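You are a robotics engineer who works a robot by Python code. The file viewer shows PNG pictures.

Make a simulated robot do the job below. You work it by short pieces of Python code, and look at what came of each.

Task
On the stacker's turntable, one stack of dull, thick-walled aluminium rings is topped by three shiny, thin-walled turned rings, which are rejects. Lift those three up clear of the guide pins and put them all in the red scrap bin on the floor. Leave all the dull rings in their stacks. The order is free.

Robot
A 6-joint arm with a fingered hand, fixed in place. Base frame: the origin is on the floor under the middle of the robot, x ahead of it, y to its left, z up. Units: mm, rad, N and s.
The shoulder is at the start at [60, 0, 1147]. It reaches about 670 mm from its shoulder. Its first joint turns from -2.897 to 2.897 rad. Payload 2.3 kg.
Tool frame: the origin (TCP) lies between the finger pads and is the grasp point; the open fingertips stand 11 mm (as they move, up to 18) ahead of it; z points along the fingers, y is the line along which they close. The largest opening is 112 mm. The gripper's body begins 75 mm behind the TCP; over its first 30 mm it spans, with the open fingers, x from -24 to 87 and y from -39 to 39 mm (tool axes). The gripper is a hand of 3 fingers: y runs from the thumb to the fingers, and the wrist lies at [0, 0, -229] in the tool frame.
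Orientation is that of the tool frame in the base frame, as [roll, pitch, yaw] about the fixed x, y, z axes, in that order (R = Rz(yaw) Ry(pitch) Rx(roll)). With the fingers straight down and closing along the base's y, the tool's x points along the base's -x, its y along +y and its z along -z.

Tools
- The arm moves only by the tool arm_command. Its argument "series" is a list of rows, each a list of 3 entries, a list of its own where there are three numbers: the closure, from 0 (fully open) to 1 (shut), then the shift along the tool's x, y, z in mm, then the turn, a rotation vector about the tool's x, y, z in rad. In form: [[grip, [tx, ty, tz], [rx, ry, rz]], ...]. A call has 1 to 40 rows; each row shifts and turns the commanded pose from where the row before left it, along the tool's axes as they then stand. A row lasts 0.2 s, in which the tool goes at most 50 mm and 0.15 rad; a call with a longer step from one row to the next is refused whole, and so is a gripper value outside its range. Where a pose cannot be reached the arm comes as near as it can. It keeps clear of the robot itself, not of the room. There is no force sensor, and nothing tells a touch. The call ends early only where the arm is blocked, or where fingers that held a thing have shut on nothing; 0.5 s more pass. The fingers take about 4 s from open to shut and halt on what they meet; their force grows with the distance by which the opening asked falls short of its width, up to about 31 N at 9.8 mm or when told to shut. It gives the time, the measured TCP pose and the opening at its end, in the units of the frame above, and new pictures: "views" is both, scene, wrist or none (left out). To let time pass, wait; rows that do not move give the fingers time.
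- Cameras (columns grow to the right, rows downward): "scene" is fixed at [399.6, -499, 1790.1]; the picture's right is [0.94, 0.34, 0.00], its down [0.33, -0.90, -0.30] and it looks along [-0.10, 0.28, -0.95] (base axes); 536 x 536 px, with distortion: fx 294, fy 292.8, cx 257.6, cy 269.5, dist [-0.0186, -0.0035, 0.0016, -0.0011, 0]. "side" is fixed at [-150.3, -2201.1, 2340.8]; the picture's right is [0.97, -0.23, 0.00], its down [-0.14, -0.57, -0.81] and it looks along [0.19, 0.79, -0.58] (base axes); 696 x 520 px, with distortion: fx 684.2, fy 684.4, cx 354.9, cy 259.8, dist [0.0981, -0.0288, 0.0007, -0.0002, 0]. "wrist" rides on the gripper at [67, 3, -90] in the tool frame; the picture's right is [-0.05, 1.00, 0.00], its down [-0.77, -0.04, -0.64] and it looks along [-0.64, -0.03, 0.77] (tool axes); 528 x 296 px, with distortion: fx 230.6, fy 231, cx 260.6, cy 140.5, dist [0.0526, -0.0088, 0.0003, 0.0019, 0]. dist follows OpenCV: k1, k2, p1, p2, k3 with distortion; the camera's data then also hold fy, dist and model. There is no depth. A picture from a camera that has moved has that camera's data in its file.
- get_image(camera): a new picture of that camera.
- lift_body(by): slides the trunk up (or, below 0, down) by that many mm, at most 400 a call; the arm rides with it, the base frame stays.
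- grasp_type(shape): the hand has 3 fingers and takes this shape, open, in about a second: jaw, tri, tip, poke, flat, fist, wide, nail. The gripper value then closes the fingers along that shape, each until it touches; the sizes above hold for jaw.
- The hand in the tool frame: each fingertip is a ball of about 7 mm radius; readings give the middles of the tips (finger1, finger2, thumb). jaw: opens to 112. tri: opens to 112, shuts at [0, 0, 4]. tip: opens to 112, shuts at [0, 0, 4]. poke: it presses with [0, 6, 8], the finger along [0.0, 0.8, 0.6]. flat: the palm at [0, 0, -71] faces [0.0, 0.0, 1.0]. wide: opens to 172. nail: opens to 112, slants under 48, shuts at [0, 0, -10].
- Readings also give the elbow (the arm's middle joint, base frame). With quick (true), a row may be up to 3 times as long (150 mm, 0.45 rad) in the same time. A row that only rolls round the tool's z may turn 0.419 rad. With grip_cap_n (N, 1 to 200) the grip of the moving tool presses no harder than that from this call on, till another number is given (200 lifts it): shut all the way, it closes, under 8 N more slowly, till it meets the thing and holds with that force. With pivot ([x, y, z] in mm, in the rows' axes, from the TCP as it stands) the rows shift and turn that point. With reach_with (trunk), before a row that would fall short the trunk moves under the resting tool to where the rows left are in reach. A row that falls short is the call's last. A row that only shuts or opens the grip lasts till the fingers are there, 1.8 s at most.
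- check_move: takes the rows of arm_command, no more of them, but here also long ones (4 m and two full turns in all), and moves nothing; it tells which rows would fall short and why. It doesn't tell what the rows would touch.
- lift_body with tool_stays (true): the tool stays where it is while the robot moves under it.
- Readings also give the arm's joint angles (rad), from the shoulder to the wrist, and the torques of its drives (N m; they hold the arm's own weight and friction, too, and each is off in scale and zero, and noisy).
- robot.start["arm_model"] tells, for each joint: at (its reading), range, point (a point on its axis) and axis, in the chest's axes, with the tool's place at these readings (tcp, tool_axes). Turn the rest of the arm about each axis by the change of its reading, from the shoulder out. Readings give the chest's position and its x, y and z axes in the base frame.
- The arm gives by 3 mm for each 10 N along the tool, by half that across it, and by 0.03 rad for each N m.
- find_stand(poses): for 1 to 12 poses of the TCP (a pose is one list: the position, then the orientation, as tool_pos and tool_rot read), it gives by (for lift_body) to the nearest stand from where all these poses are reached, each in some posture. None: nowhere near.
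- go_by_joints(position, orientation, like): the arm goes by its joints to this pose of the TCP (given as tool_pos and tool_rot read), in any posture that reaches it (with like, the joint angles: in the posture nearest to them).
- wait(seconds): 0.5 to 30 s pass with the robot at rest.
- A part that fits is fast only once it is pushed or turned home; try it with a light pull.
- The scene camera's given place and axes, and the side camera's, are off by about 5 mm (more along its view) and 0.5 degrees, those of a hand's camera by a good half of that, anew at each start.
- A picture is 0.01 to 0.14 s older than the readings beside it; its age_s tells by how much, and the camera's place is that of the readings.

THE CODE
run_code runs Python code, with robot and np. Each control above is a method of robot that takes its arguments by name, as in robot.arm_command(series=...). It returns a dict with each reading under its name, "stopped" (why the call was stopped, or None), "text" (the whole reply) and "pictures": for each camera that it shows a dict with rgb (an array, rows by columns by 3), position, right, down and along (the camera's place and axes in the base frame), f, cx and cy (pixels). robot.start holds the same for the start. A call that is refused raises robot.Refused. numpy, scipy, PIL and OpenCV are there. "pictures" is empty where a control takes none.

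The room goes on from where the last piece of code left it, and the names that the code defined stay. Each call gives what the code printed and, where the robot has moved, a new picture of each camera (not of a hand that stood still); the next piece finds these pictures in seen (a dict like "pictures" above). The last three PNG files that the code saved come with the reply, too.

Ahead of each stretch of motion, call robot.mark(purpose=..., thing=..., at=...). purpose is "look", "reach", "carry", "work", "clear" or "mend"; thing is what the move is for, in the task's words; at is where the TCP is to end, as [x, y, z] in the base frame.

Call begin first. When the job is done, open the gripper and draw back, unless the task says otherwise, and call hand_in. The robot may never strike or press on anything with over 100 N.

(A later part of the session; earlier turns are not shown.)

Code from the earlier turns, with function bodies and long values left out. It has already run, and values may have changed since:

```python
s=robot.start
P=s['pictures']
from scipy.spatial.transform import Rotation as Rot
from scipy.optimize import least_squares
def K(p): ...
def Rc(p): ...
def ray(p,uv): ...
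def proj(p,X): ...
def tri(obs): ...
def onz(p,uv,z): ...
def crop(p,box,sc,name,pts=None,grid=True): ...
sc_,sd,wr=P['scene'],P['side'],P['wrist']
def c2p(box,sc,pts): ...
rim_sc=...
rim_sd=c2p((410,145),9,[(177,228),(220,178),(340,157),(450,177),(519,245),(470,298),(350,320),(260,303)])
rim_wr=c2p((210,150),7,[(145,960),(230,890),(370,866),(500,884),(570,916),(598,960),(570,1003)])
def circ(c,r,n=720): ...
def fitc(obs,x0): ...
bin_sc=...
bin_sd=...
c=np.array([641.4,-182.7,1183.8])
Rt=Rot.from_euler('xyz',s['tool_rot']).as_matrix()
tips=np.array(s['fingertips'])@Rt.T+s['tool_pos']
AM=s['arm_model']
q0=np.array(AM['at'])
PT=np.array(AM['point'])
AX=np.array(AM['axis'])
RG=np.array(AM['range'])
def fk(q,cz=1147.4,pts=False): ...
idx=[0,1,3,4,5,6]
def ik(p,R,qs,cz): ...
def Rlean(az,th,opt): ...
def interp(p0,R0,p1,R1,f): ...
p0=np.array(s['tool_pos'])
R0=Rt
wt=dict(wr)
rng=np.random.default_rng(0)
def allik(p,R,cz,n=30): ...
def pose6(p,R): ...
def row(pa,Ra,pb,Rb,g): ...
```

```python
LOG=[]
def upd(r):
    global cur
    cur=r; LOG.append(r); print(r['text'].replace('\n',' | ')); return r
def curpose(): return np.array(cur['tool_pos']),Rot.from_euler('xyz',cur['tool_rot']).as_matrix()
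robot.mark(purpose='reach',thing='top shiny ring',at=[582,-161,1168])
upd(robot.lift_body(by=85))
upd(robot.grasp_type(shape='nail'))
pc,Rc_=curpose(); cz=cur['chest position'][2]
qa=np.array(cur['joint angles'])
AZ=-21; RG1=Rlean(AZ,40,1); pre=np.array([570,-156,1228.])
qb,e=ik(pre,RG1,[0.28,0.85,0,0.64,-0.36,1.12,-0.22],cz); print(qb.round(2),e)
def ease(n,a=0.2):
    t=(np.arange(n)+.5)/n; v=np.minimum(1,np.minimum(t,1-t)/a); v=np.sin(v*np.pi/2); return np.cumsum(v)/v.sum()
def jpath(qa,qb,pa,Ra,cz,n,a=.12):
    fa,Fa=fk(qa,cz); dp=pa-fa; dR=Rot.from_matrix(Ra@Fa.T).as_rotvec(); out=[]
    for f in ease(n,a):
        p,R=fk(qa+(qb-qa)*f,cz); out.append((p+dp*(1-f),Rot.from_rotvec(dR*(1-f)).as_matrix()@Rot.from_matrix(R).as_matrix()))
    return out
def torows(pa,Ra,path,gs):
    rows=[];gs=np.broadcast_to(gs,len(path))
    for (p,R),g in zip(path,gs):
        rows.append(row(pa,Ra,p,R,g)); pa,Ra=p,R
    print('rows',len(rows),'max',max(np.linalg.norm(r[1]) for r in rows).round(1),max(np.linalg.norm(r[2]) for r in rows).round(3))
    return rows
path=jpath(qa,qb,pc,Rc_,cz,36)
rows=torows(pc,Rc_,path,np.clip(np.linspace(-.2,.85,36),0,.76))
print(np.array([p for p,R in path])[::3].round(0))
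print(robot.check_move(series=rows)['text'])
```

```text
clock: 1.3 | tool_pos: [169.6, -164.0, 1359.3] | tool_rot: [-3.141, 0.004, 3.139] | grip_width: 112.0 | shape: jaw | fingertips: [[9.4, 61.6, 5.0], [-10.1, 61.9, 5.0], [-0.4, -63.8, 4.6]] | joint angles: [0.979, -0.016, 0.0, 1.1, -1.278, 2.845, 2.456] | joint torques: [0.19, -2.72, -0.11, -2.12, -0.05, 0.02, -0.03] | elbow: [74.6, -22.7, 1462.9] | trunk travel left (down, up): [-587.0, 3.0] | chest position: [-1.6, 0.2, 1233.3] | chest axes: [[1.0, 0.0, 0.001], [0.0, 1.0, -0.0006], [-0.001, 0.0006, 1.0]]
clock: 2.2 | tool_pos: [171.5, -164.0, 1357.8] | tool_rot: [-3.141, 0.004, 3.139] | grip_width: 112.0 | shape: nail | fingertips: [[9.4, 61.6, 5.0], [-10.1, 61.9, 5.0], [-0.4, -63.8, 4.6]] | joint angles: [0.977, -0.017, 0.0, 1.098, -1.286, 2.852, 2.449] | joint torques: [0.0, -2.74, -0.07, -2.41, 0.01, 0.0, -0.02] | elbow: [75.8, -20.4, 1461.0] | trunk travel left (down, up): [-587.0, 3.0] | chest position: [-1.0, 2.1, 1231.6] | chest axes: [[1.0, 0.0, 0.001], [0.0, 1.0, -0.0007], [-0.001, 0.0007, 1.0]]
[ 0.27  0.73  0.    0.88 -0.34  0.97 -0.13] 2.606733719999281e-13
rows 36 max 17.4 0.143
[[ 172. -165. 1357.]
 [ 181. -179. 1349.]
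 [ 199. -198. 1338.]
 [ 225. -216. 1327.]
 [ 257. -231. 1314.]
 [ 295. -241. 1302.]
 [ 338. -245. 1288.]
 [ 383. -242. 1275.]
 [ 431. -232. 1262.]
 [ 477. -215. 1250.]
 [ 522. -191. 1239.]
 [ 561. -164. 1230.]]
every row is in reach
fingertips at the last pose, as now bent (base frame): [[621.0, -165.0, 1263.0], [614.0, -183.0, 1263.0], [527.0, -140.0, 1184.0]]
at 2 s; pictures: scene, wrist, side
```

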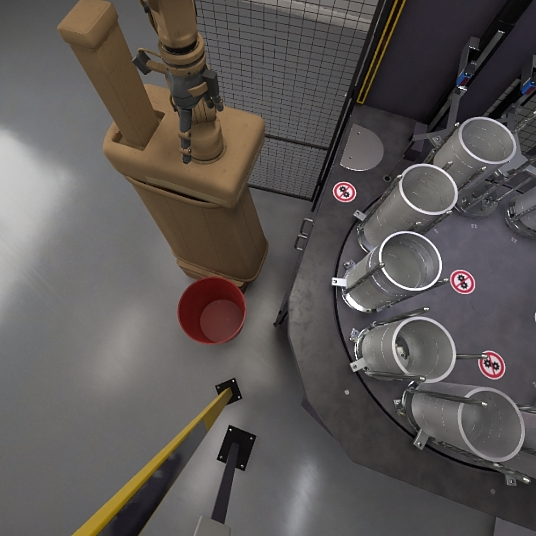

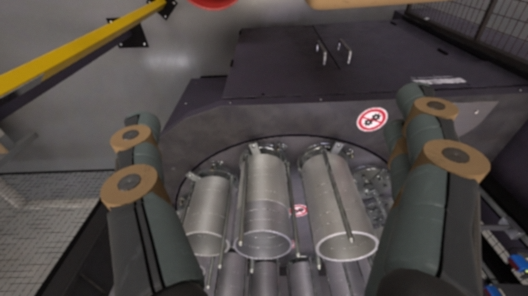

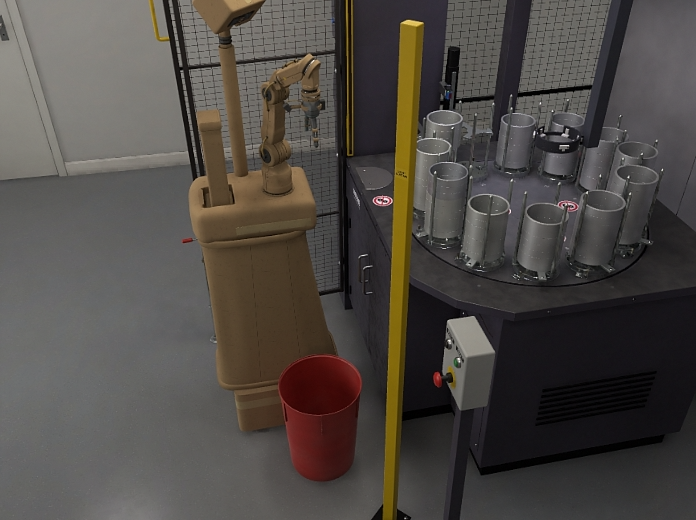

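```python
PICS={'0':(P,s),'1':(dict(seen),cur)}
cmd=[path[-1][0],path[-1][1]]
upd(robot.arm_command(series=rows))
def grab(name):
    d={c:robot.get_image(camera=c)['pictures'][c] for c in ('scene','wrist','side')}; PICS[name]=(d,cur); return d
def tipsw(r): return np.array(r['fingertips'])@Rot.from_euler('xyz',r['tool_rot']).as_matrix().T+r['tool_pos']
d=grab('2')
print(tipsw(cur).round(1))
X=np.r_[tipsw(cur),circ(c,67,90)]
crop(d['scene'],(310,170,465,310),7,'a.png',proj(d['scene'],X))
crop(d['wrist'],(0,0,528,296),2.5,'b.png',proj(d['wrist'],X))
crop(d['side'],(370,110,490,220),8,'c.png')
```

```text
clock: 10.4 | tool_pos: [569.8, -155.6, 1228.8] | tool_rot: [2.444, 0.004, 1.203] | grip_width: 26.3 | shape: nail | fingertips: [[10.2, 19.8, -10.4], [-9.3, 20.6, -8.1], [0.1, -20.4, -9.9]] | joint angles: [0.272, 0.726, 0.0, 0.892, -0.34, 0.969, -0.129] | joint torques: [0.14, -7.77, -0.04, -3.33, 0.02, -0.3, -0.01] | elbow: [228.3, -45.0, 1385.1] | joints allow a turn about the tool's z of: [3.142, -2.793] | trunk travel left (down, up): [-587.0, 3.0] | chest position: [-0.3, 1.3, 1231.1] | chest axes: [[1.0, 0.0, 0.0001], [0.0, 1.0, -0.0008], [-0.0001, 0.0008, 1.0]]
[[ 581.4 -149.1 1249.4]
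 [ 576.4 -168.  1248.3]
 [ 549.3 -147.6 1223.3]]
at 10 s; pictures: scene, wrist, side, a.png, b.png, c.png
```

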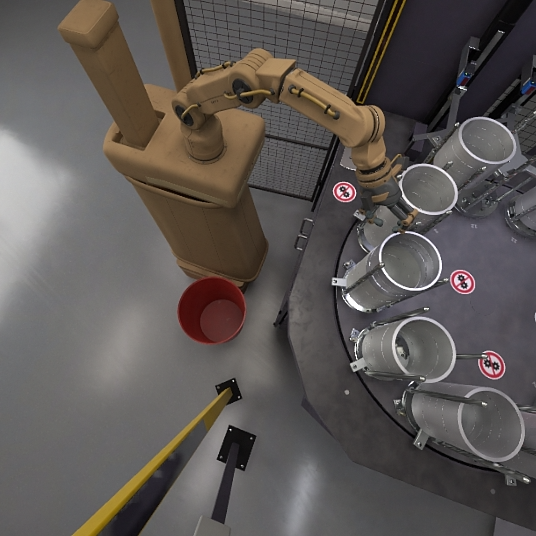

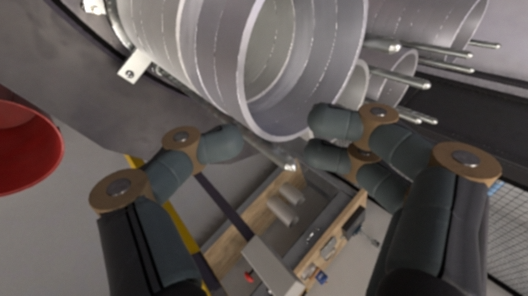

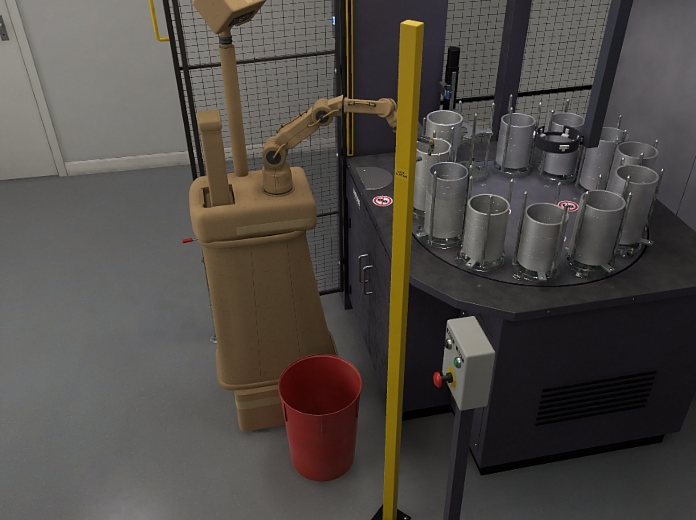

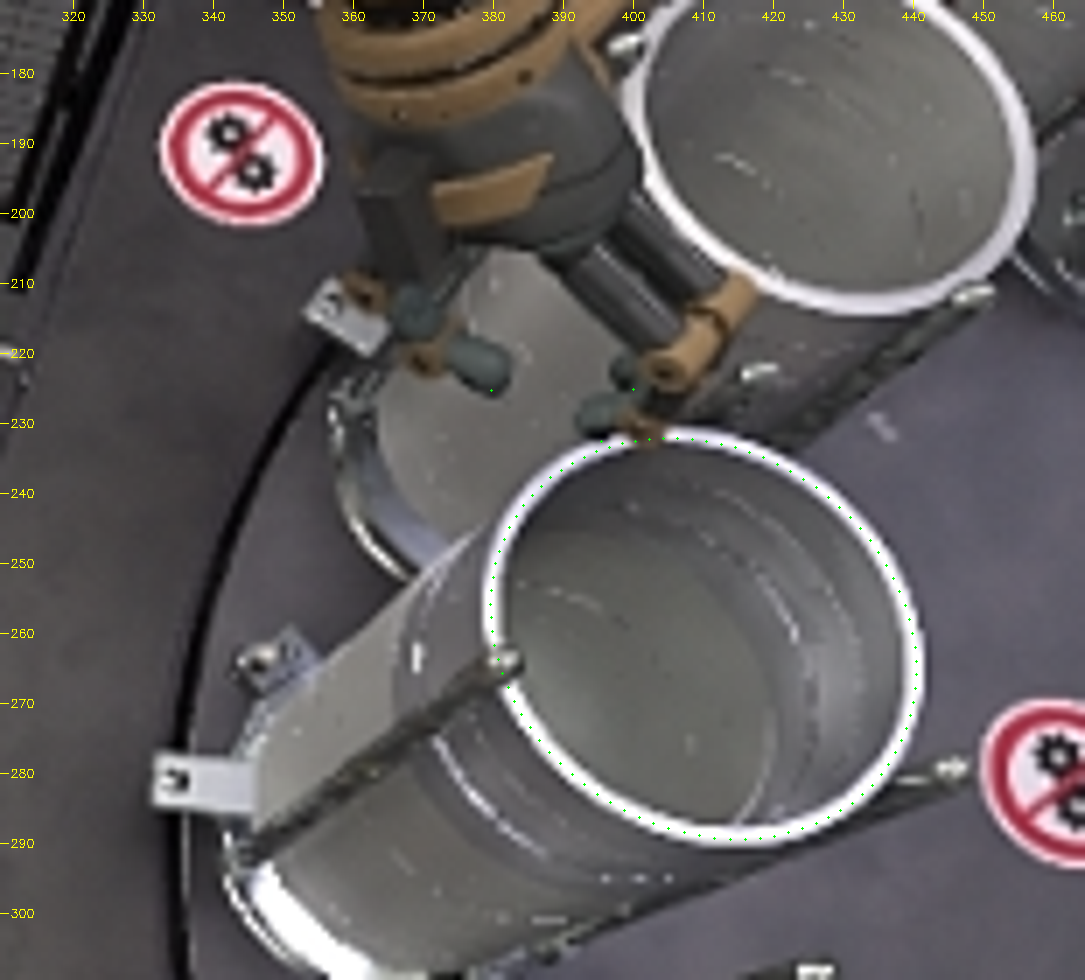

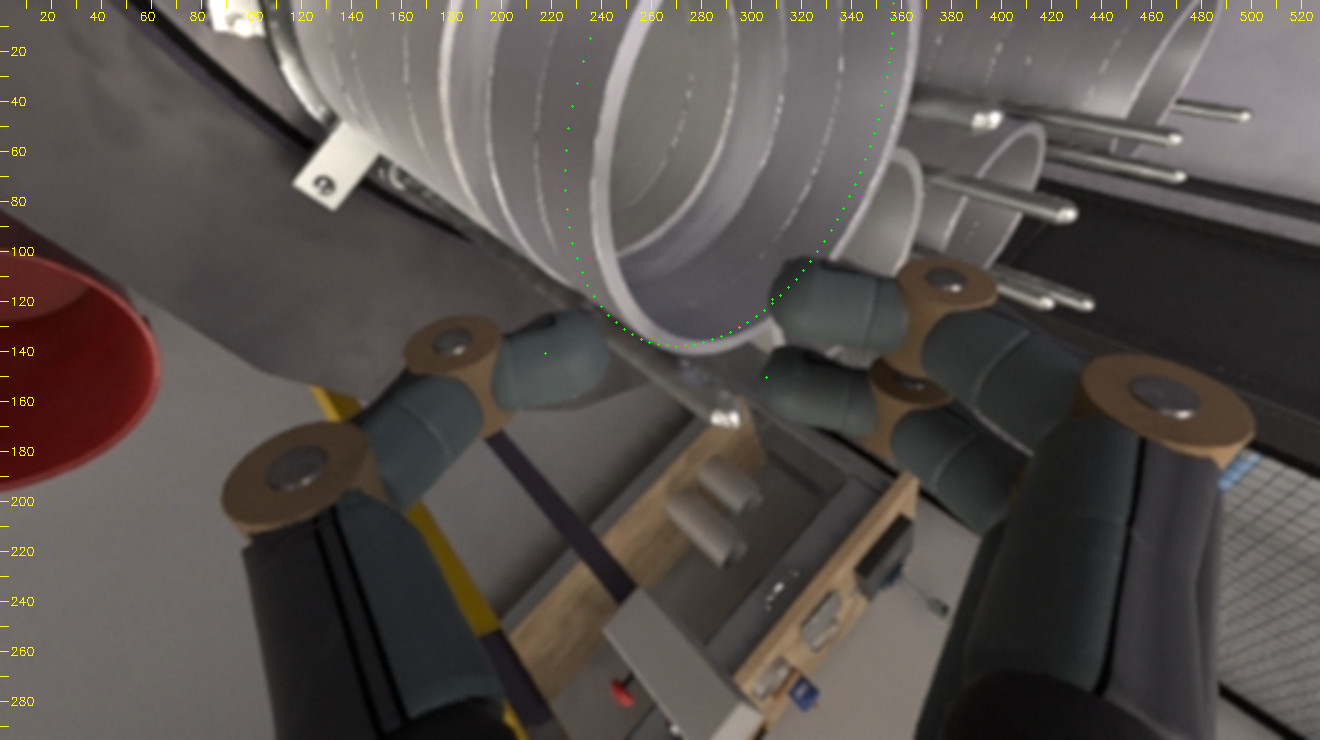

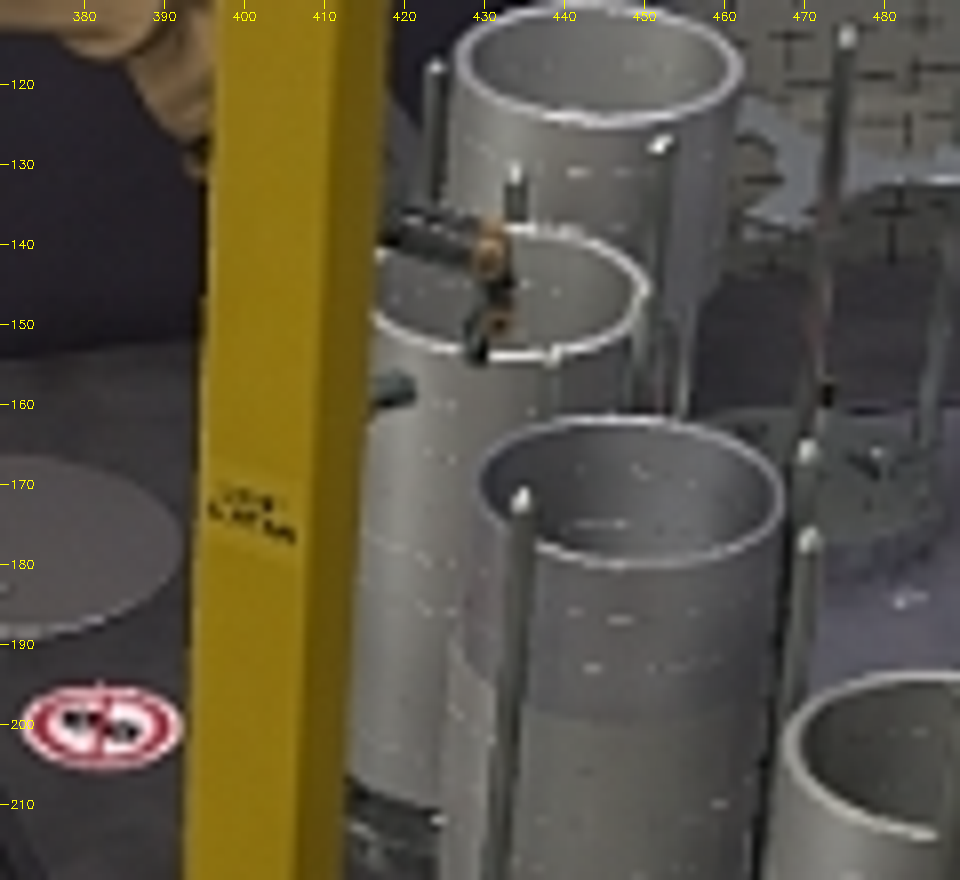

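```python
def bright(p,g=.6):
    q=dict(p); q['rgb']=(255*(p['rgb']/255.)**g).astype(np.uint8); return q
crop(bright(d['wrist'],.7),(165,0,445,190),5,'a.png')
crop(bright(P['wrist'],.7),(100,70,460,180),4,'b.png')
crop(PICS['1'][0]['wrist'],(180,95,400,290),6,'c.png')
for k in PICS:
    w=PICS[k][0]['wrist']; r=PICS[k][1]; R=Rot.from_euler('xyz',r['tool_rot']).as_matrix()
    print(k,(R.T@(w['position']-r['tool_pos'])).round(1),(Rc(w)@R).round(3).tolist())
```

```text
0 [ 68.7   1.2 -90.4] [[-0.046, 0.999, 0.001], [-0.772, -0.035, -0.635], [-0.634, -0.03, 0.772]]
1 [ 69.2   3.3 -91.2] [[-0.045, 0.999, 0.001], [-0.771, -0.034, -0.636], [-0.635, -0.029, 0.772]]
2 [ 65.6   2.2 -91. ] [[-0.047, 0.999, -0.001], [-0.773, -0.037, -0.633], [-0.633, -0.029, 0.774]]
at 10 s; pictures: a.png, b.png, c.png
```

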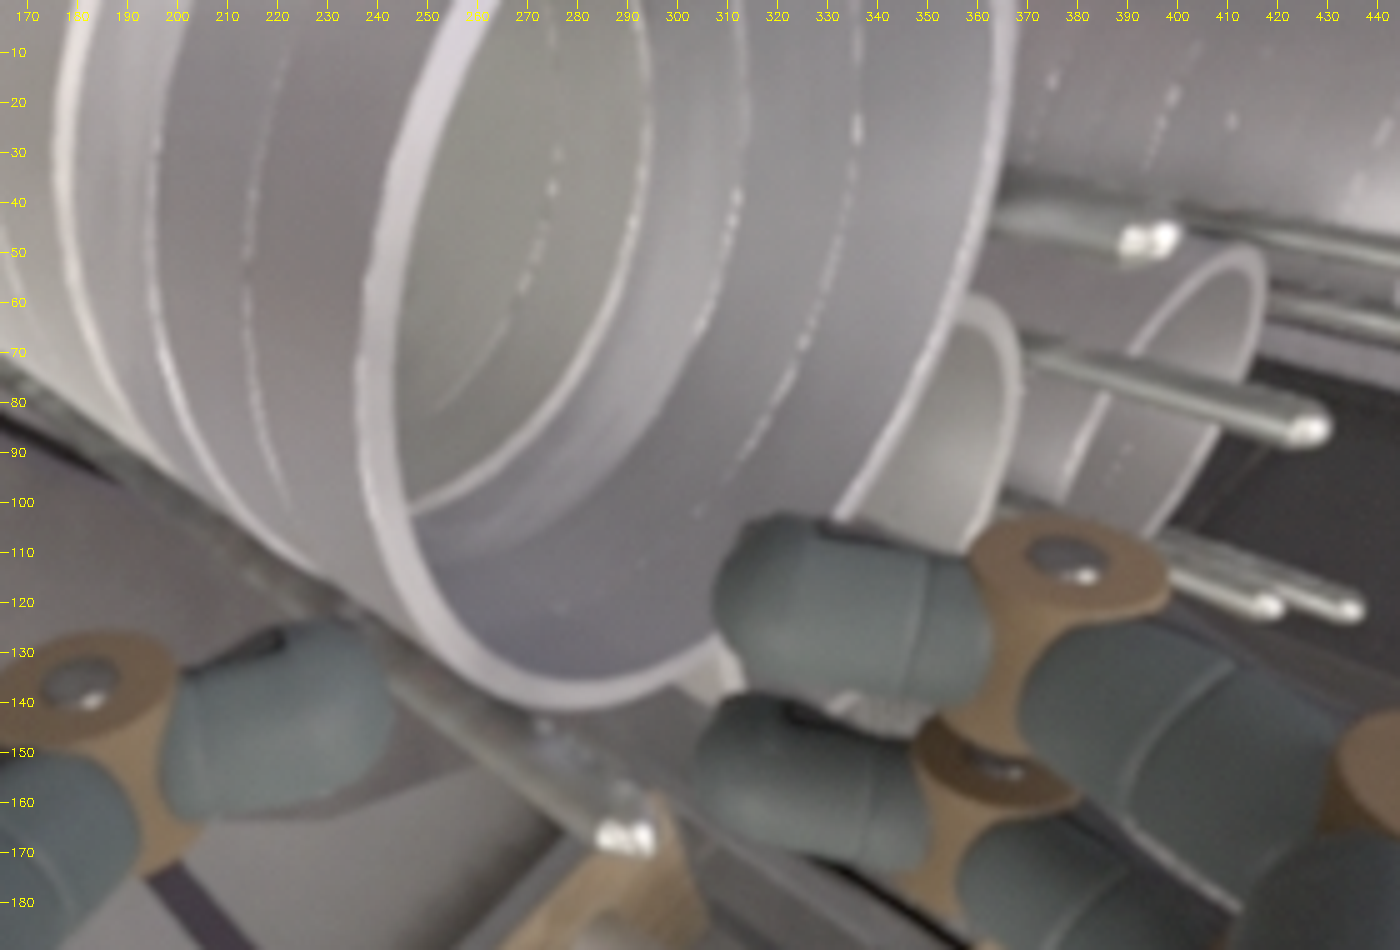

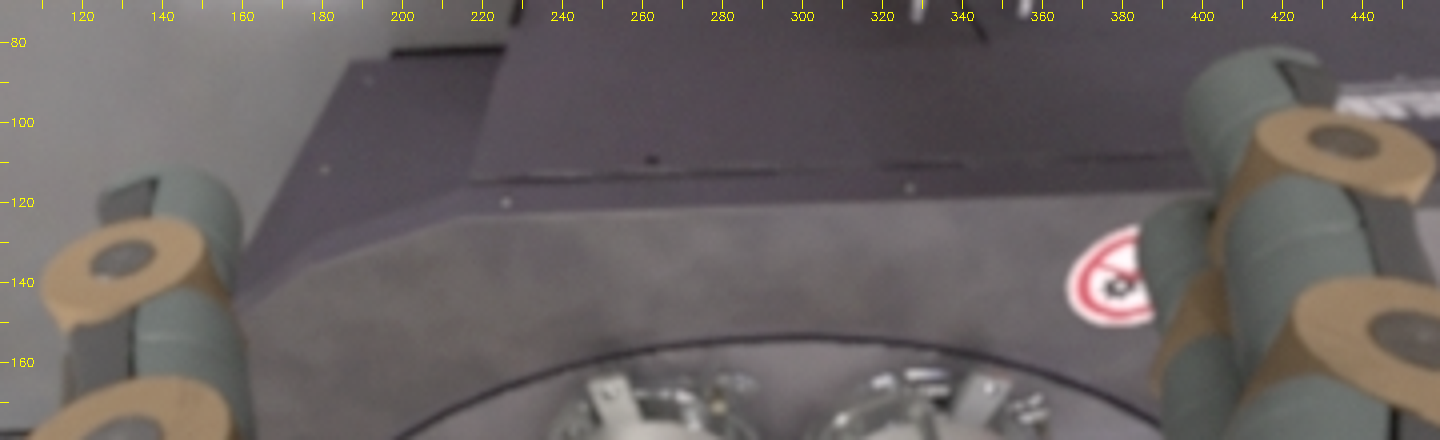

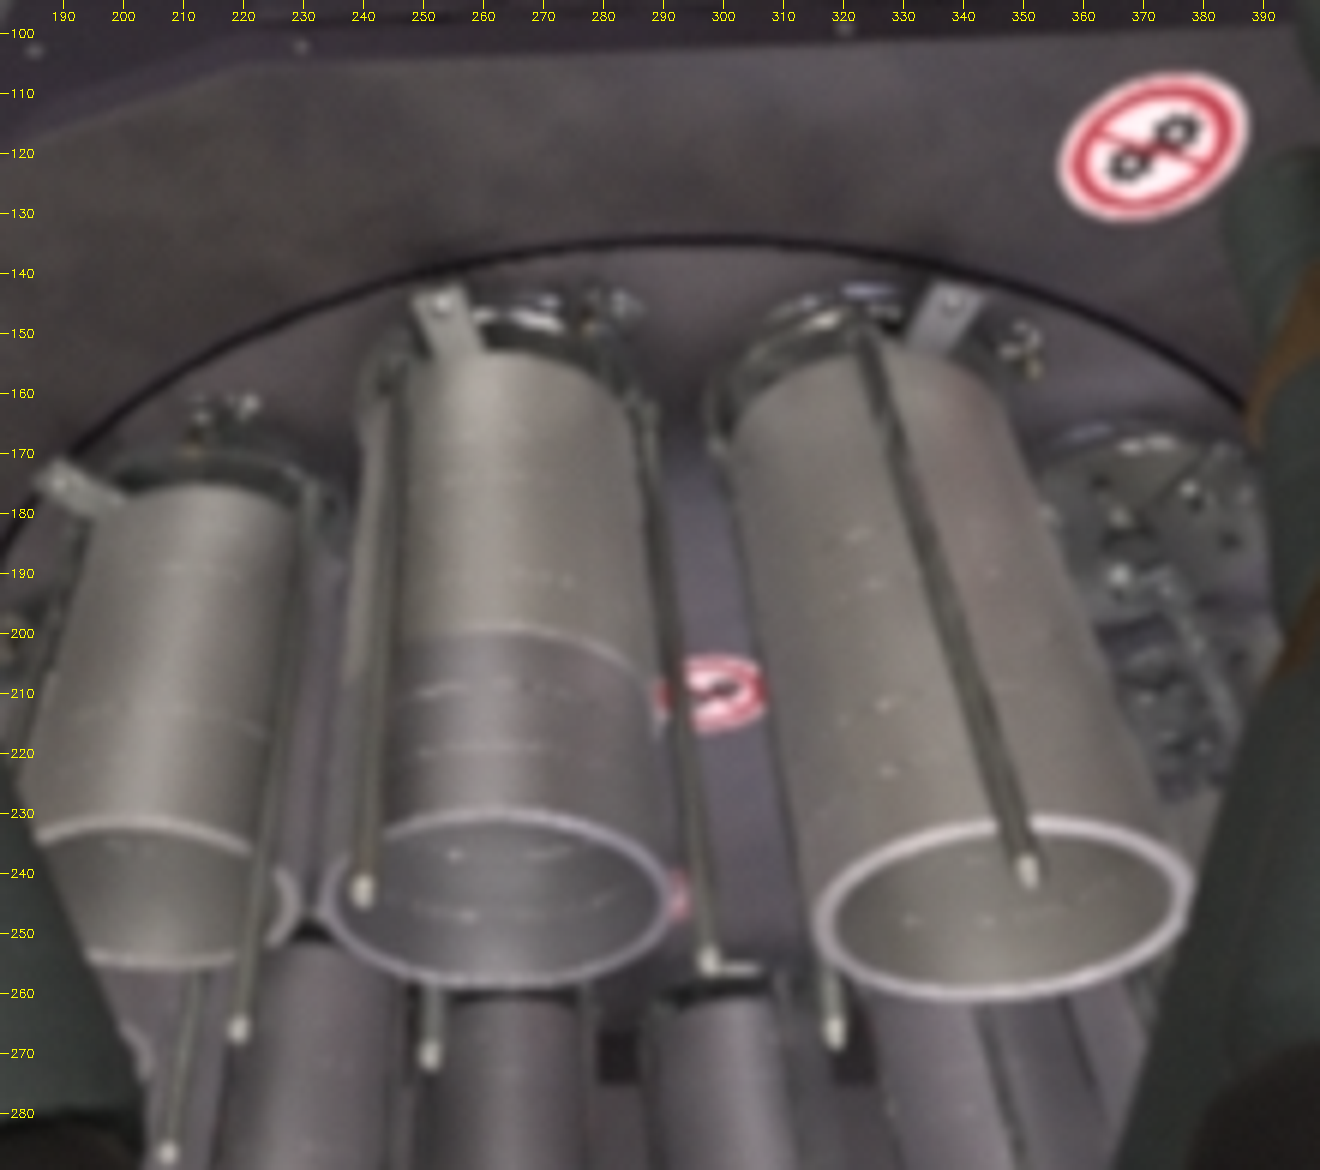

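```python
A2=lambda pts:c2p((165,0),5,pts); B0=lambda pts:c2p((100,70),4,pts); C1=lambda pts:c2p((180,95),6,pts)
S2=lambda pts:c2p((310,170),7,pts); D2=lambda pts:c2p((370,110),8,pts)
tipobs=[('wrist','2',i,u,1.5) for i,u in enumerate(A2([(805,604),(776,772),(308,705)]))]
tipobs+=[('wrist','0',i,u,1.5) for i,u in enumerate(B0([(1260,115),(1207,257),(173,232)]))]
tipobs+=[('scene','2',i,u,.6) for i,u in enumerate(S2([(632,373),(599,416),(486,370)]))]
tipobs+=[('scene','0',i,u,.6) for i,u in enumerate([(215.8,136.5),(224.5,139.2),(195.8,186.3)])]
tipobs+=[('side','0',2,(317,168.3),.7),('side','0',0,(307,151.3),.7),('side','2',2,D2([(398,388)])[0],.6),('side','2',1,D2([(476,348)])[0],.6)]
ptobs={
'A':[('scene','0',(381.5,263.8)),('side','0',(434.7,171.7)),('wrist','0',(236.5,291)),('wrist','1',C1([(363,890)])[0]),('wrist','2',A2([(626,836)])[0])],
'B':[('scene','0',(418,222.5)),('side','0',(438.7,154)),('wrist','1',C1([(709,961)])[0])],
'C':[('scene','0',(445.3,279.2)),('side','0',(470.4,165.9)),('wrist','1',C1([(430,1053)])[0]),('wrist','2',A2([(1150,238)])[0])],
'D':[('scene','0',(426,308.3)),('side','0',(470.6,176.9)),('wrist','1',C1([(238,1028)])[0]),('wrist','2',A2([(1305,425)])[0])],
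'sign':[('scene','0',S2([(242,154)])[0]),('side','0',D2([(102,727)])[0]),('wrist','1',C1([(1153,147)])[0])],
'tab':[('scene','0',S2([(176,780)])[0]),('wrist','1',C1([(441,305)])[0]),('wrist','0',B0([(610,394)])[0]),('wrist','2',(129.4,73.8))],
}
rim2=A2([(478,10),(425,110),(393,220),(377,330),(377,440),(398,545),(445,632),(510,681),(570,695),(640,683),(700,655),(850,500),(910,400),(960,290),(993,170),(1003,50)])
rim1=C1([(400,832),(495,816),(580,828),(645,862),(668,902),(640,945),(580,972),(500,981),(410,970),(350,940),(329,900)])
rimobs=[('scene','0',rim_sc,.5),('side','0',rim_sd,.5),('wrist','0',rim_wr,.6),('wrist','1',rim1,.6),('wrist','2',rim2,.8)]
binobs=[('scene','0',bin_sc,1),('side','0',bin_sd,1),('wrist','2',[(62.5,146),(55,128),(35,112),(10,102),(55,168),(35,183),(10,193)],1.5)]
def run_ba(keys):
    names=list(ptobs); 
    def unpack(x):
        cams={'scene':x[0:6],'side':x[6:12],'wrist':x[12:18]}; o=18; ps={}
        for k in keys: ps[k]=x[o:o+6]; o+=6
        pts={}
        for n in names: pts[n]=x[o:o+3]; o+=3
        return cams,ps,pts,x[o:o+4],x[o+4:o+8]
    def tp(k,ps):
        r=PICS[k][1]; return np.array(r['tool_pos'])+ps[k][:3], Rot.from_rotvec(ps[k][3:]/1000).as_matrix()@Rot.from_euler('xyz',r['tool_rot']).as_matrix()
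    def cam(n,k,cams,ps):
        return mkcam(n,cams[n],*tp(k,ps))
    def cres(p,cc,pts):
        out=[]
        for u in pts:
            f=lambda uu:np.hypot(*(onz(p,uu,cc[2])-cc[:3])[:2])-cc[3]
            a=f(u); g=np.hypot(f((u[0]+.2,u[1]))-a,f((u[0],u[1]+.2))-a)/.2; out.append(a/g)
        return np.array(out)
    def f(x):
        cams,ps,pts,rim,bn=unpack(x); r=[]
        r+=[cams['scene']/[5,5,9,7,7,7],cams['side']/[5,5,9,7,7,7],cams['wrist']/[3,3,5,4.5,4.5,4.5]]
        for k in keys:
            r.append(ps[k]/[1,1,1,2,2,2]); p,R=tp(k,ps); r.append((p+R@WP-PICS[k][0]['wrist']['position'])/1.2)
        for n,k,i,u,sg in tipobs:
            p,R=tp(k,ps); r.append((proj(cam(n,k,cams,ps),p+R@PICS[k][1]['fingertips'][i])[0]-u)/sg)
        for nm in names:
            for n,k,u in ptobs[nm]: r.append((proj(cam(n,k,cams,ps),pts[nm])[0]-u)/(1.5 if (n=='wrist' and k>='2') else .7))
        for n,k,u,sg in rimobs: r.append(cres(cam(n,k,cams,ps),rim,u)/sg)
        for n,k,u,sg in binobs: r.append(cres(cam(n,k,cams,ps),bn,u)/sg)
        return np.concatenate(r)
    x0=np.r_[np.zeros(18+6*len(keys)),np.concatenate([tri([(PICS[k][0][n],u) for n,k,u in ptobs[nm]])[0] for nm in names]),c,67,136,-357,430,157]
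    r=least_squares(lambda dx:f(x0+dx),np.zeros(len(x0)),loss='soft_l1',f_scale=2,max_nfev=25)
    cov=np.linalg.inv(r.jac.T@r.jac); print('rms',np.sqrt((r.fun**2).mean()),'sd rim',np.sqrt(np.diag(cov))[-8:].round(1))
    return unpack(x0+r.x)
WP=np.array([67,3,-90.]); WR=Rot.from_matrix(np.array([[-0.046,0.999,0.0003],[-0.772,-0.035,-0.635],[-0.634,-0.0295,0.7727]])).as_matrix()
def mkcam(n,dc,p=None,R=None):
    q={k:v for k,v in P[n].items() if k!='rgb'}
    if n=='wrist': o=p+R@WP; M=WR@R.T
    else: o=q['position']; M=Rc(q)
    q['position']=o+M.T@dc[:3]; M=Rot.from_rotvec(dc[3:]/1000).as_matrix()@M
    q['right'],q['down'],q['along']=M; return q
CAMS,PS,PTS,RIM,BIN=run_ba(['0','1','2'])
np.set_printoptions(suppress=True,precision=1)
print(CAMS,PS,PTS,RIM,BIN,sep='\n')
for n in 'ABC': v=PTS[n]-RIM[:3]; print(n,np.hypot(*v[:2]),np.degrees(np.arctan2(v[1],v[0])),v[2])
np.set_printoptions(suppress=True,precision=3)
```

```text
rms 3.03262372965968 sd rim [1.  0.9 1.  0.3 2.4 2.6 4.2 1.1]
{'scene': array([ 0.5,  1.3,  6.6, 10. , -3.2,  4.1]), 'side': array([-1. ,  1.5,  0.3,  2.5,  9.2,  2.4]), 'wrist': array([-5.9,  0.5,  4.8,  1.6,  1.4,  3. ])}
{'0': array([-0.5, -0.4,  0.6,  0.5, -0.3,  0.2]), '1': array([-0.9,  0.3,  0.3, -0.4, -0.3,  1.2]), '2': array([-0.9, -0.8, -0.1,  0.1, -0.5, -0.3])}
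{'A': array([ 577.9, -231.9, 1208.1]), 'B': array([ 632. , -110.3, 1208.6]), 'C': array([ 710.7, -218.1, 1207.7]), 'D': array([ 687.6, -290.4, 1206.6]), 'sign': array([492.9, 124.7, 900.3]), 'tab': array([ 541.3, -210.7,  944.5])}
[ 642.8 -188.3 1182.    66.2]
[ 126.2 -360.4  419.6  157.4]
A 78.27533948765668 -146.11302509797883 26.144291511119718
B 78.76143992182361 97.9083504867561 26.64420631638609
C 74.11429627261995 -23.75265279898949 25.719901033800625
at 10 s; pictures: none, as the robot has not moved
```

```python
def ccam(n,k):
    r=PICS[k][1]; ps=PS.get(k,np.zeros(6))
    q=mkcam(n,CAMS[n],np.array(r['tool_pos'])+ps[:3],Rot.from_rotvec(ps[3:]/1000).as_matrix()@Rot.from_euler('xyz',r['tool_rot']).as_matrix()); q['rgb']=PICS[k][0][n]['rgb']; return q
for nm in ptobs:
    print(nm,[(n,k,(proj(ccam(n,k),PTS[nm])[0]-u).round(1).tolist()) for n,k,u in ptobs[nm]])
for n,k,i,u,sg in tipobs: print(n,k,i,(proj(ccam(n,k),tipsw(PICS[k][1])[i]+PS[k][:3])[0]-u).round(1))
X=np.r_[tipsw(cur)+PS['2'][:3],circ(RIM,RIM[3]-2.5,90),circ(RIM,RIM[3]+2.5,90),circ(BIN,BIN[3],60),circ(RIM-[0,0,26,0],RIM[3]+2.5,90)[30:55],circ(RIM-[0,0,52,0],RIM[3]+2.5,90)[30:55],circ(RIM-[0,0,78,0],RIM[3]+2.5,90)[30:55]]
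w=ccam('wrist','2'); crop(w,(0,0,440,210),3.3,'a.png',proj(w,X))
w=ccam('scene','2'); crop(w,(160,170,465,360),4,'b.png',proj(w,X))
w=ccam('side','2'); crop(w,(170,100,500,490),3,'c.png',proj(w,X))
```

```text
A [('scene', '0', [-0.1, 0.1]), ('side', '0', [0.1, 0.3]), ('wrist', '0', [0.2, -0.2]), ('wrist', '1', [0.1, 0.2]), ('wrist', '2', [0.5, 0.4])]
B [('scene', '0', [0.2, -0.1]), ('side', '0', [-0.2, 0.2]), ('wrist', '1', [-0.1, -0.0])]
C [('scene', '0', [0.2, 0.1]), ('side', '0', [-0.3, -0.0]), ('wrist', '1', [0.1, -0.0]), ('wrist', '2', [-0.1, 0.1])]
D [('scene', '0', [1.9, 0.0]), ('side', '0', [0.6, -0.1]), ('wrist', '1', [1.2, 0.1]), ('wrist', '2', [-54.3, 35.3])]
sign [('scene', '0', [0.2, -0.2]), ('side', '0', [-0.0, -0.1]), ('wrist', '1', [-0.2, -0.2])]
tab [('scene', '0', [0.1, -0.1]), ('wrist', '1', [-0.2, 0.6]), ('wrist', '0', [-0.2, -0.4]), ('wrist', '2', [-0.6, -0.2])]
wrist 2 0 [-1.   0.3]
wrist 2 1 [-0.1 -1.1]
wrist 2 2 [1.6 2.1]
wrist 0 0 [0.  0.1]
wrist 0 1 [-1.5 -0.2]
wrist 0 2 [-0.9 -0.6]
scene 2 0 [ 0.2 -1. ]
scene 2 1 [0.2 0.3]
scene 2 2 [ 0.6 -0.5]
scene 0 0 [-0.1  0.4]
scene 0 1 [-0.3  0.2]
scene 0 2 [ 0.1 -0.6]
side 0 2 [-0.2  0.3]
side 0 0 [0.5 0.6]
side 2 2 [ 0.2 -0.1]
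side 2 1 [0.1 0.2]
at 10 s; pictures: a.png, b.png, c.png
```

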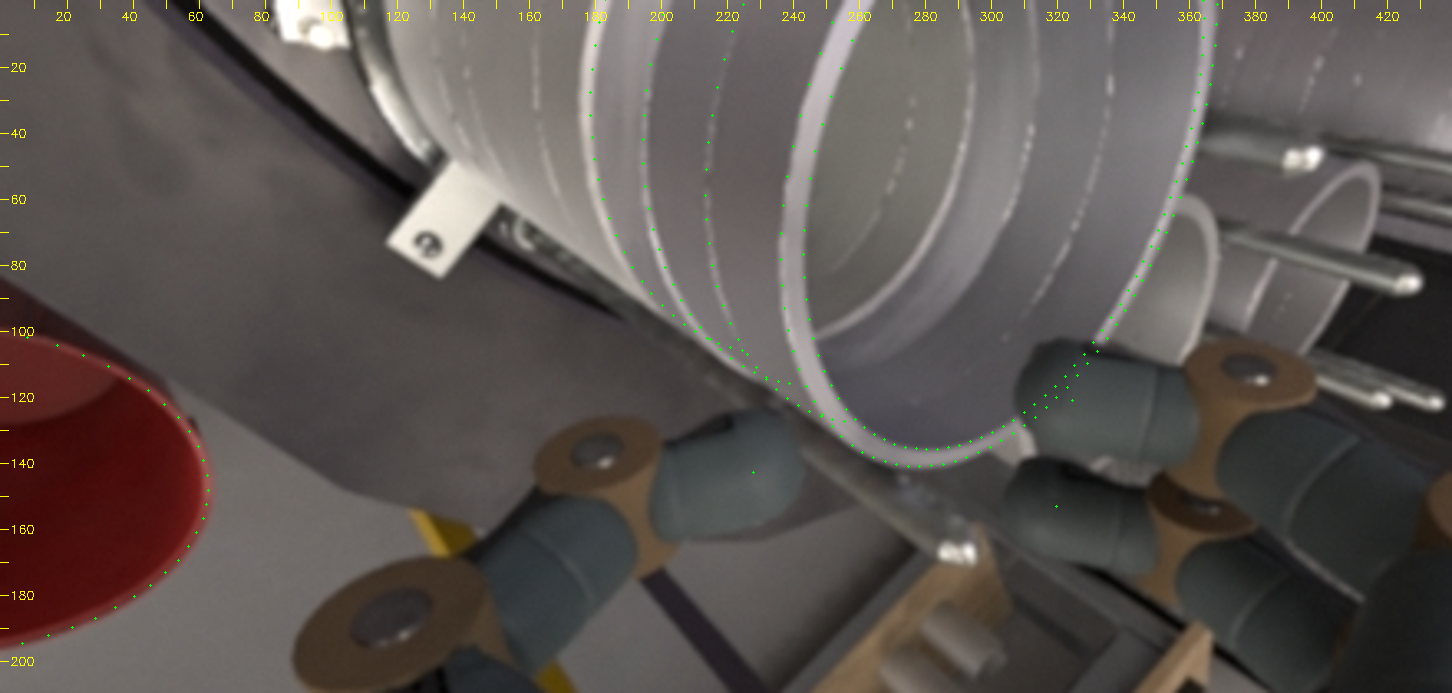

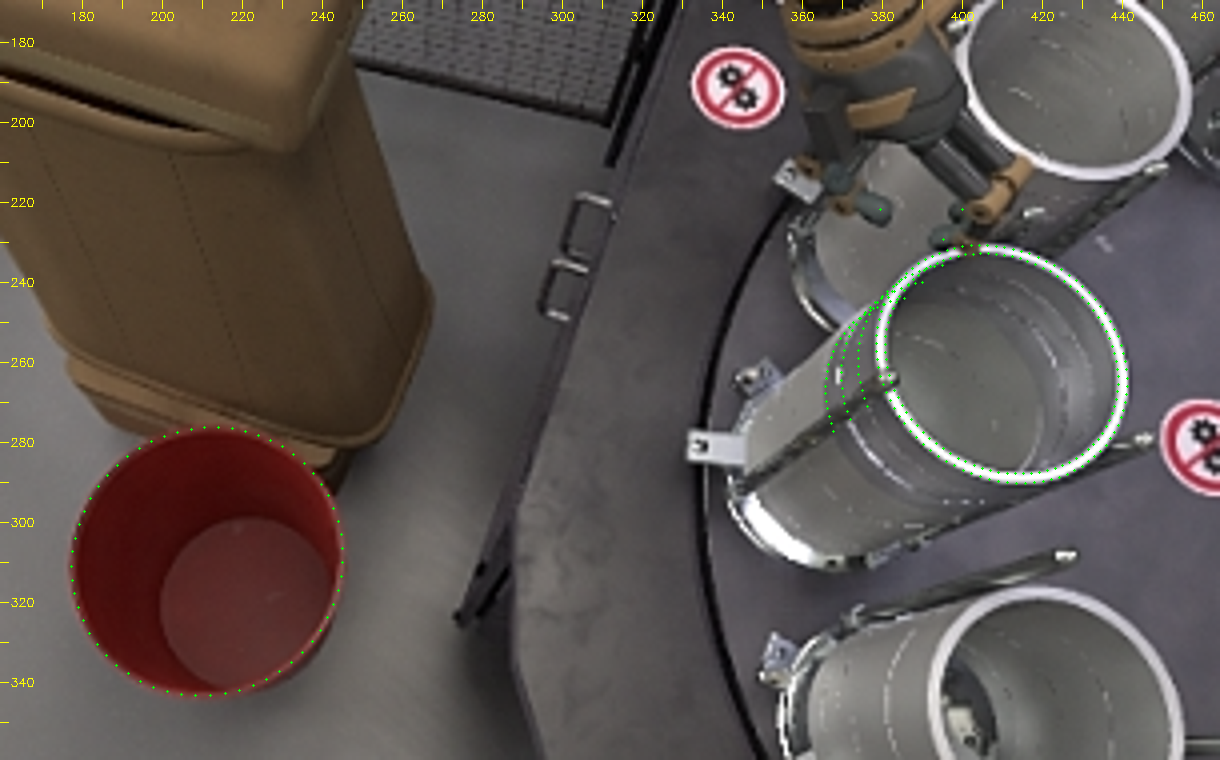

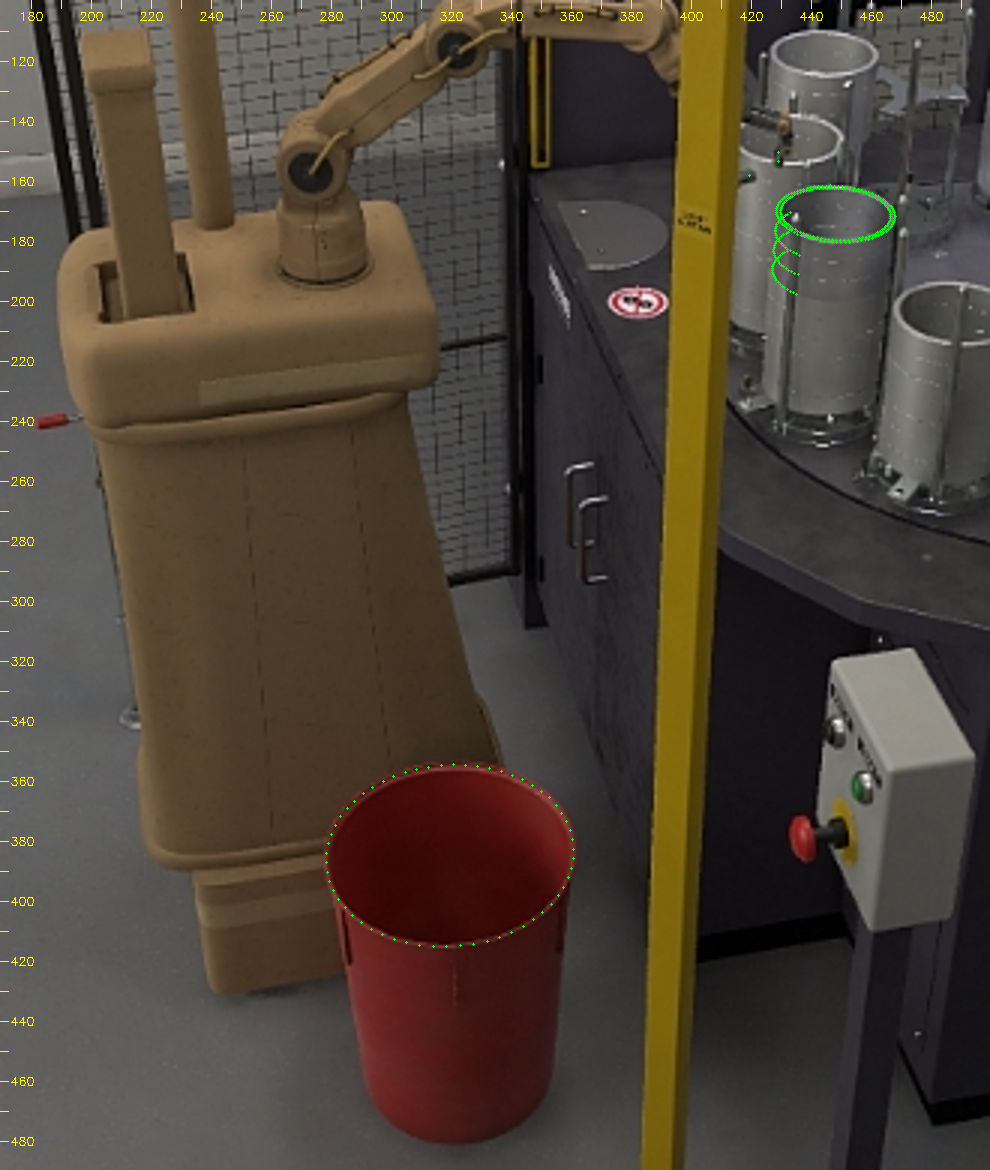

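```python
ptobs['D']=ptobs['D'][:3]
CAMS,PS,PTS,RIM,BIN=run_ba(['0','1','2'])
print(RIM.round(1),BIN.round(1),PS['2'].round(1),{k:v.round(1) for k,v in PTS.items()})
pc3=np.mean([PTS[k] for k in 'ABC'],0); 
rr=least_squares(lambda x:[np.hypot(*(PTS[k][:2]-x[:2]))-x[2] for k in 'ABC'],[640,-187,77]); print('pin circle',rr.x)
S,Dd,W=ccam('scene','2'),ccam('side','2'),ccam('wrist','2')
print('post base',onz(S,(228.5,390.5),0).round(0),'button post',onz(S,(237,448),0).round(0))
for uv in [(288,330),(296,280),(320,200),(305,395),(352,461)]: print('table edge',onz(S,uv,900).round(0))
print('trunk corner',tri([(S,(232,205)),(Dd,(313,226))]),'skirt',tri([(S,(250,280)),(Dd,(340,372))]))
for z in (1090,960): print(z,[onz(S,uv,z).round(0) for uv in [(232,205),(170,186),(228,182),(265,130)]])
print('box top',tri([(S,(226,524)),(Dd,(473,316))]))
print('wall',[np.hypot(*(onz(W,u,RIM[2])-RIM[:3])[:2]).round(1) for u in A2([(357,400),(395,400),(376,220),(414,220),(570,711),(570,679)])])
```

```text
rms 0.5194445418136786 sd rim [1.  0.9 1.  0.3 2.4 2.6 4.2 1.1]
[ 642.9 -188.3 1181.7   66.2] [ 126.1 -360.   420.   157.4] [-0.9 -0.7 -0.1  0.1 -0.3  0.4] {'A': array([ 577.9, -232. , 1207.9]), 'B': array([ 631.9, -110.4, 1208.5]), 'C': array([ 710.8, -218.1, 1207.4]), 'D': array([ 683.4, -292.5, 1207.8]), 'sign': array([492.9, 124.8, 900. ]), 'tab': array([ 541.2, -210.7,  944.1])}
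pin circle [ 640.346 -186.995   77.013]
post base [ 312. -713.    0.] button post [ 462. -966.    0.]
table edge [ 459. -389.  900.]
table edge [ 434. -234.  900.]
table edge [424.  63. 900.]
table edge [ 561. -542.  900.]
table edge [ 728. -655.  900.]
trunk corner (array([168.5, -89.6, 959.9]), [1.3, 1.3]) skirt (array([ 237.6, -127.8,  232.4]), [14.2, 14.2])
1090 [array([ 204., -154., 1090.]), array([  25., -157., 1090.]), array([ 168.,  -92., 1090.]), array([ 203.,  109., 1090.])]
960 [array([167., -89., 960.]), array([-45., -93., 960.]), array([124., -15., 960.]), array([166., 223., 960.])]
box top (array([ 476.5, -828.7, 1073.9]), [23.8, 23.8])
wall [np.float64(68.9), np.float64(63.3), np.float64(68.8), np.float64(63.6), np.float64(69.5), np.float64(63.4)]
at 10 s; pictures: none, as the robot has not moved
```

```python
U=np.array([np.cos(np.radians(AZ)),np.sin(np.radians(AZ)),0]); T=np.array([-U[1],U[0],0]); Z=np.array([0,0,1.])
TH=37; RGR=Rlean(AZ,TH,1); PIN=np.array([0.3,0,-9.7])   # pinch point in the tool frame
def grasp_tcp(cen,R=RGR): return np.array(cen[:3])-65.8*U-14.2*Z-R@PIN
pc,Rn=curpose(); pc=pc+PS['2'][:3]
G1=grasp_tcp(RIM); print(G1)
def bez(ps,f):
    ps=[np.array(p,float) for p in ps]
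    while len(ps)>1: ps=[a+(b-a)*f for a,b in zip(ps,ps[1:])]
    return ps[0]
path=[(bez([pc,G1+[0,0,48],G1+[0,0,32],G1],f),interp(pc,Rn,G1,RGR,min(1,f*1.6))[1]) for f in ease(8,.35)]
print(np.array([[ (p+R@PIN-RIM[:3])@U,(p+R@PIN-RIM[:3])@T,(p+R@PIN-RIM[:3])[2]] for p,R in path]).round(1))
rows=torows(pc,Rn,path,.76); print(robot.check_move(series=rows)['text'])
robot.mark(purpose='reach',thing='top shiny ring',at=[float(v) for v in G1.round(0)])
upd(robot.arm_command(series=rows)); cmd=list(path[-1])
d=grab('3')
def rel(X,cen): X=np.atleast_2d(X)-cen[:3]; return np.c_[np.hypot(X[:,0],X[:,1]),X@T,X[:,2]].round(1)
print(rel(tipsw(cur),RIM))
def show(k,cen):
    cen=np.array(cen[:3])
    X=np.r_[tipsw(PICS[k][1]),circ(cen,63.5,90),circ(cen,69,90),circ(cen-[0,0,26],69,90)[28:55]]
    w=ccam('wrist',k); crop(bright(w,.8),(100,0,460,260),3.6,'a.png',proj(w,X))
    w=ccam('scene',k); crop(w,(330,185,465,310),7,'b.png',proj(w,X))
show('3',RIM)
```

```text
[ 586.796 -167.106 1159.786]
[[-84.    3.2  51.5]
 [-77.8   2.1  44.1]
 [-72.1   1.1  34.5]
 [-68.4   0.5  24.3]
 [-66.6   0.1  13.3]
 [-65.9   0.    0.8]
 [-65.8   0.   -9.9]
 [-65.8  -0.  -14.2]]
rows 8 max 12.5 0.014
every row is in reach
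fingertips at the last pose, as now bent (base frame): [[600.0, -160.0, 1179.0], [594.0, -179.0, 1178.0], [566.0, -158.0, 1154.0]]
clock: 12.5 | tool_pos: [587.0, -165.3, 1158.4] | tool_rot: [2.49, -0.003, 1.202] | grip_width: 26.3 | shape: nail | fingertips: [[10.2, 19.8, -10.4], [-9.3, 20.6, -8.1], [0.1, -20.4, -9.9]] | joint angles: [0.286, 0.93, 0.0, 0.799, -0.3, 0.89, -0.119] | joint torques: [0.3, -7.81, 0.0, -3.5, 0.01, -0.24, -0.04] | elbow: [254.6, -58.3, 1345.0] | joints allow a turn about the tool's z of: [3.142, -2.793] | trunk travel left (down, up): [-587.0, 3.0] | chest position: [-0.2, 1.3, 1231.1] | chest axes: [[1.0, 0.0, 0.0001], [0.0, 1.0, -0.0007], [-0.0001, 0.0007, 1.0]]
[[ 52.3  11.6  -3. ]
 [ 49.6  -7.9  -4.4]
 [ 82.7   1.6 -27.8]]
at 12 s; pictures: scene, wrist, side, a.png, b.png
```

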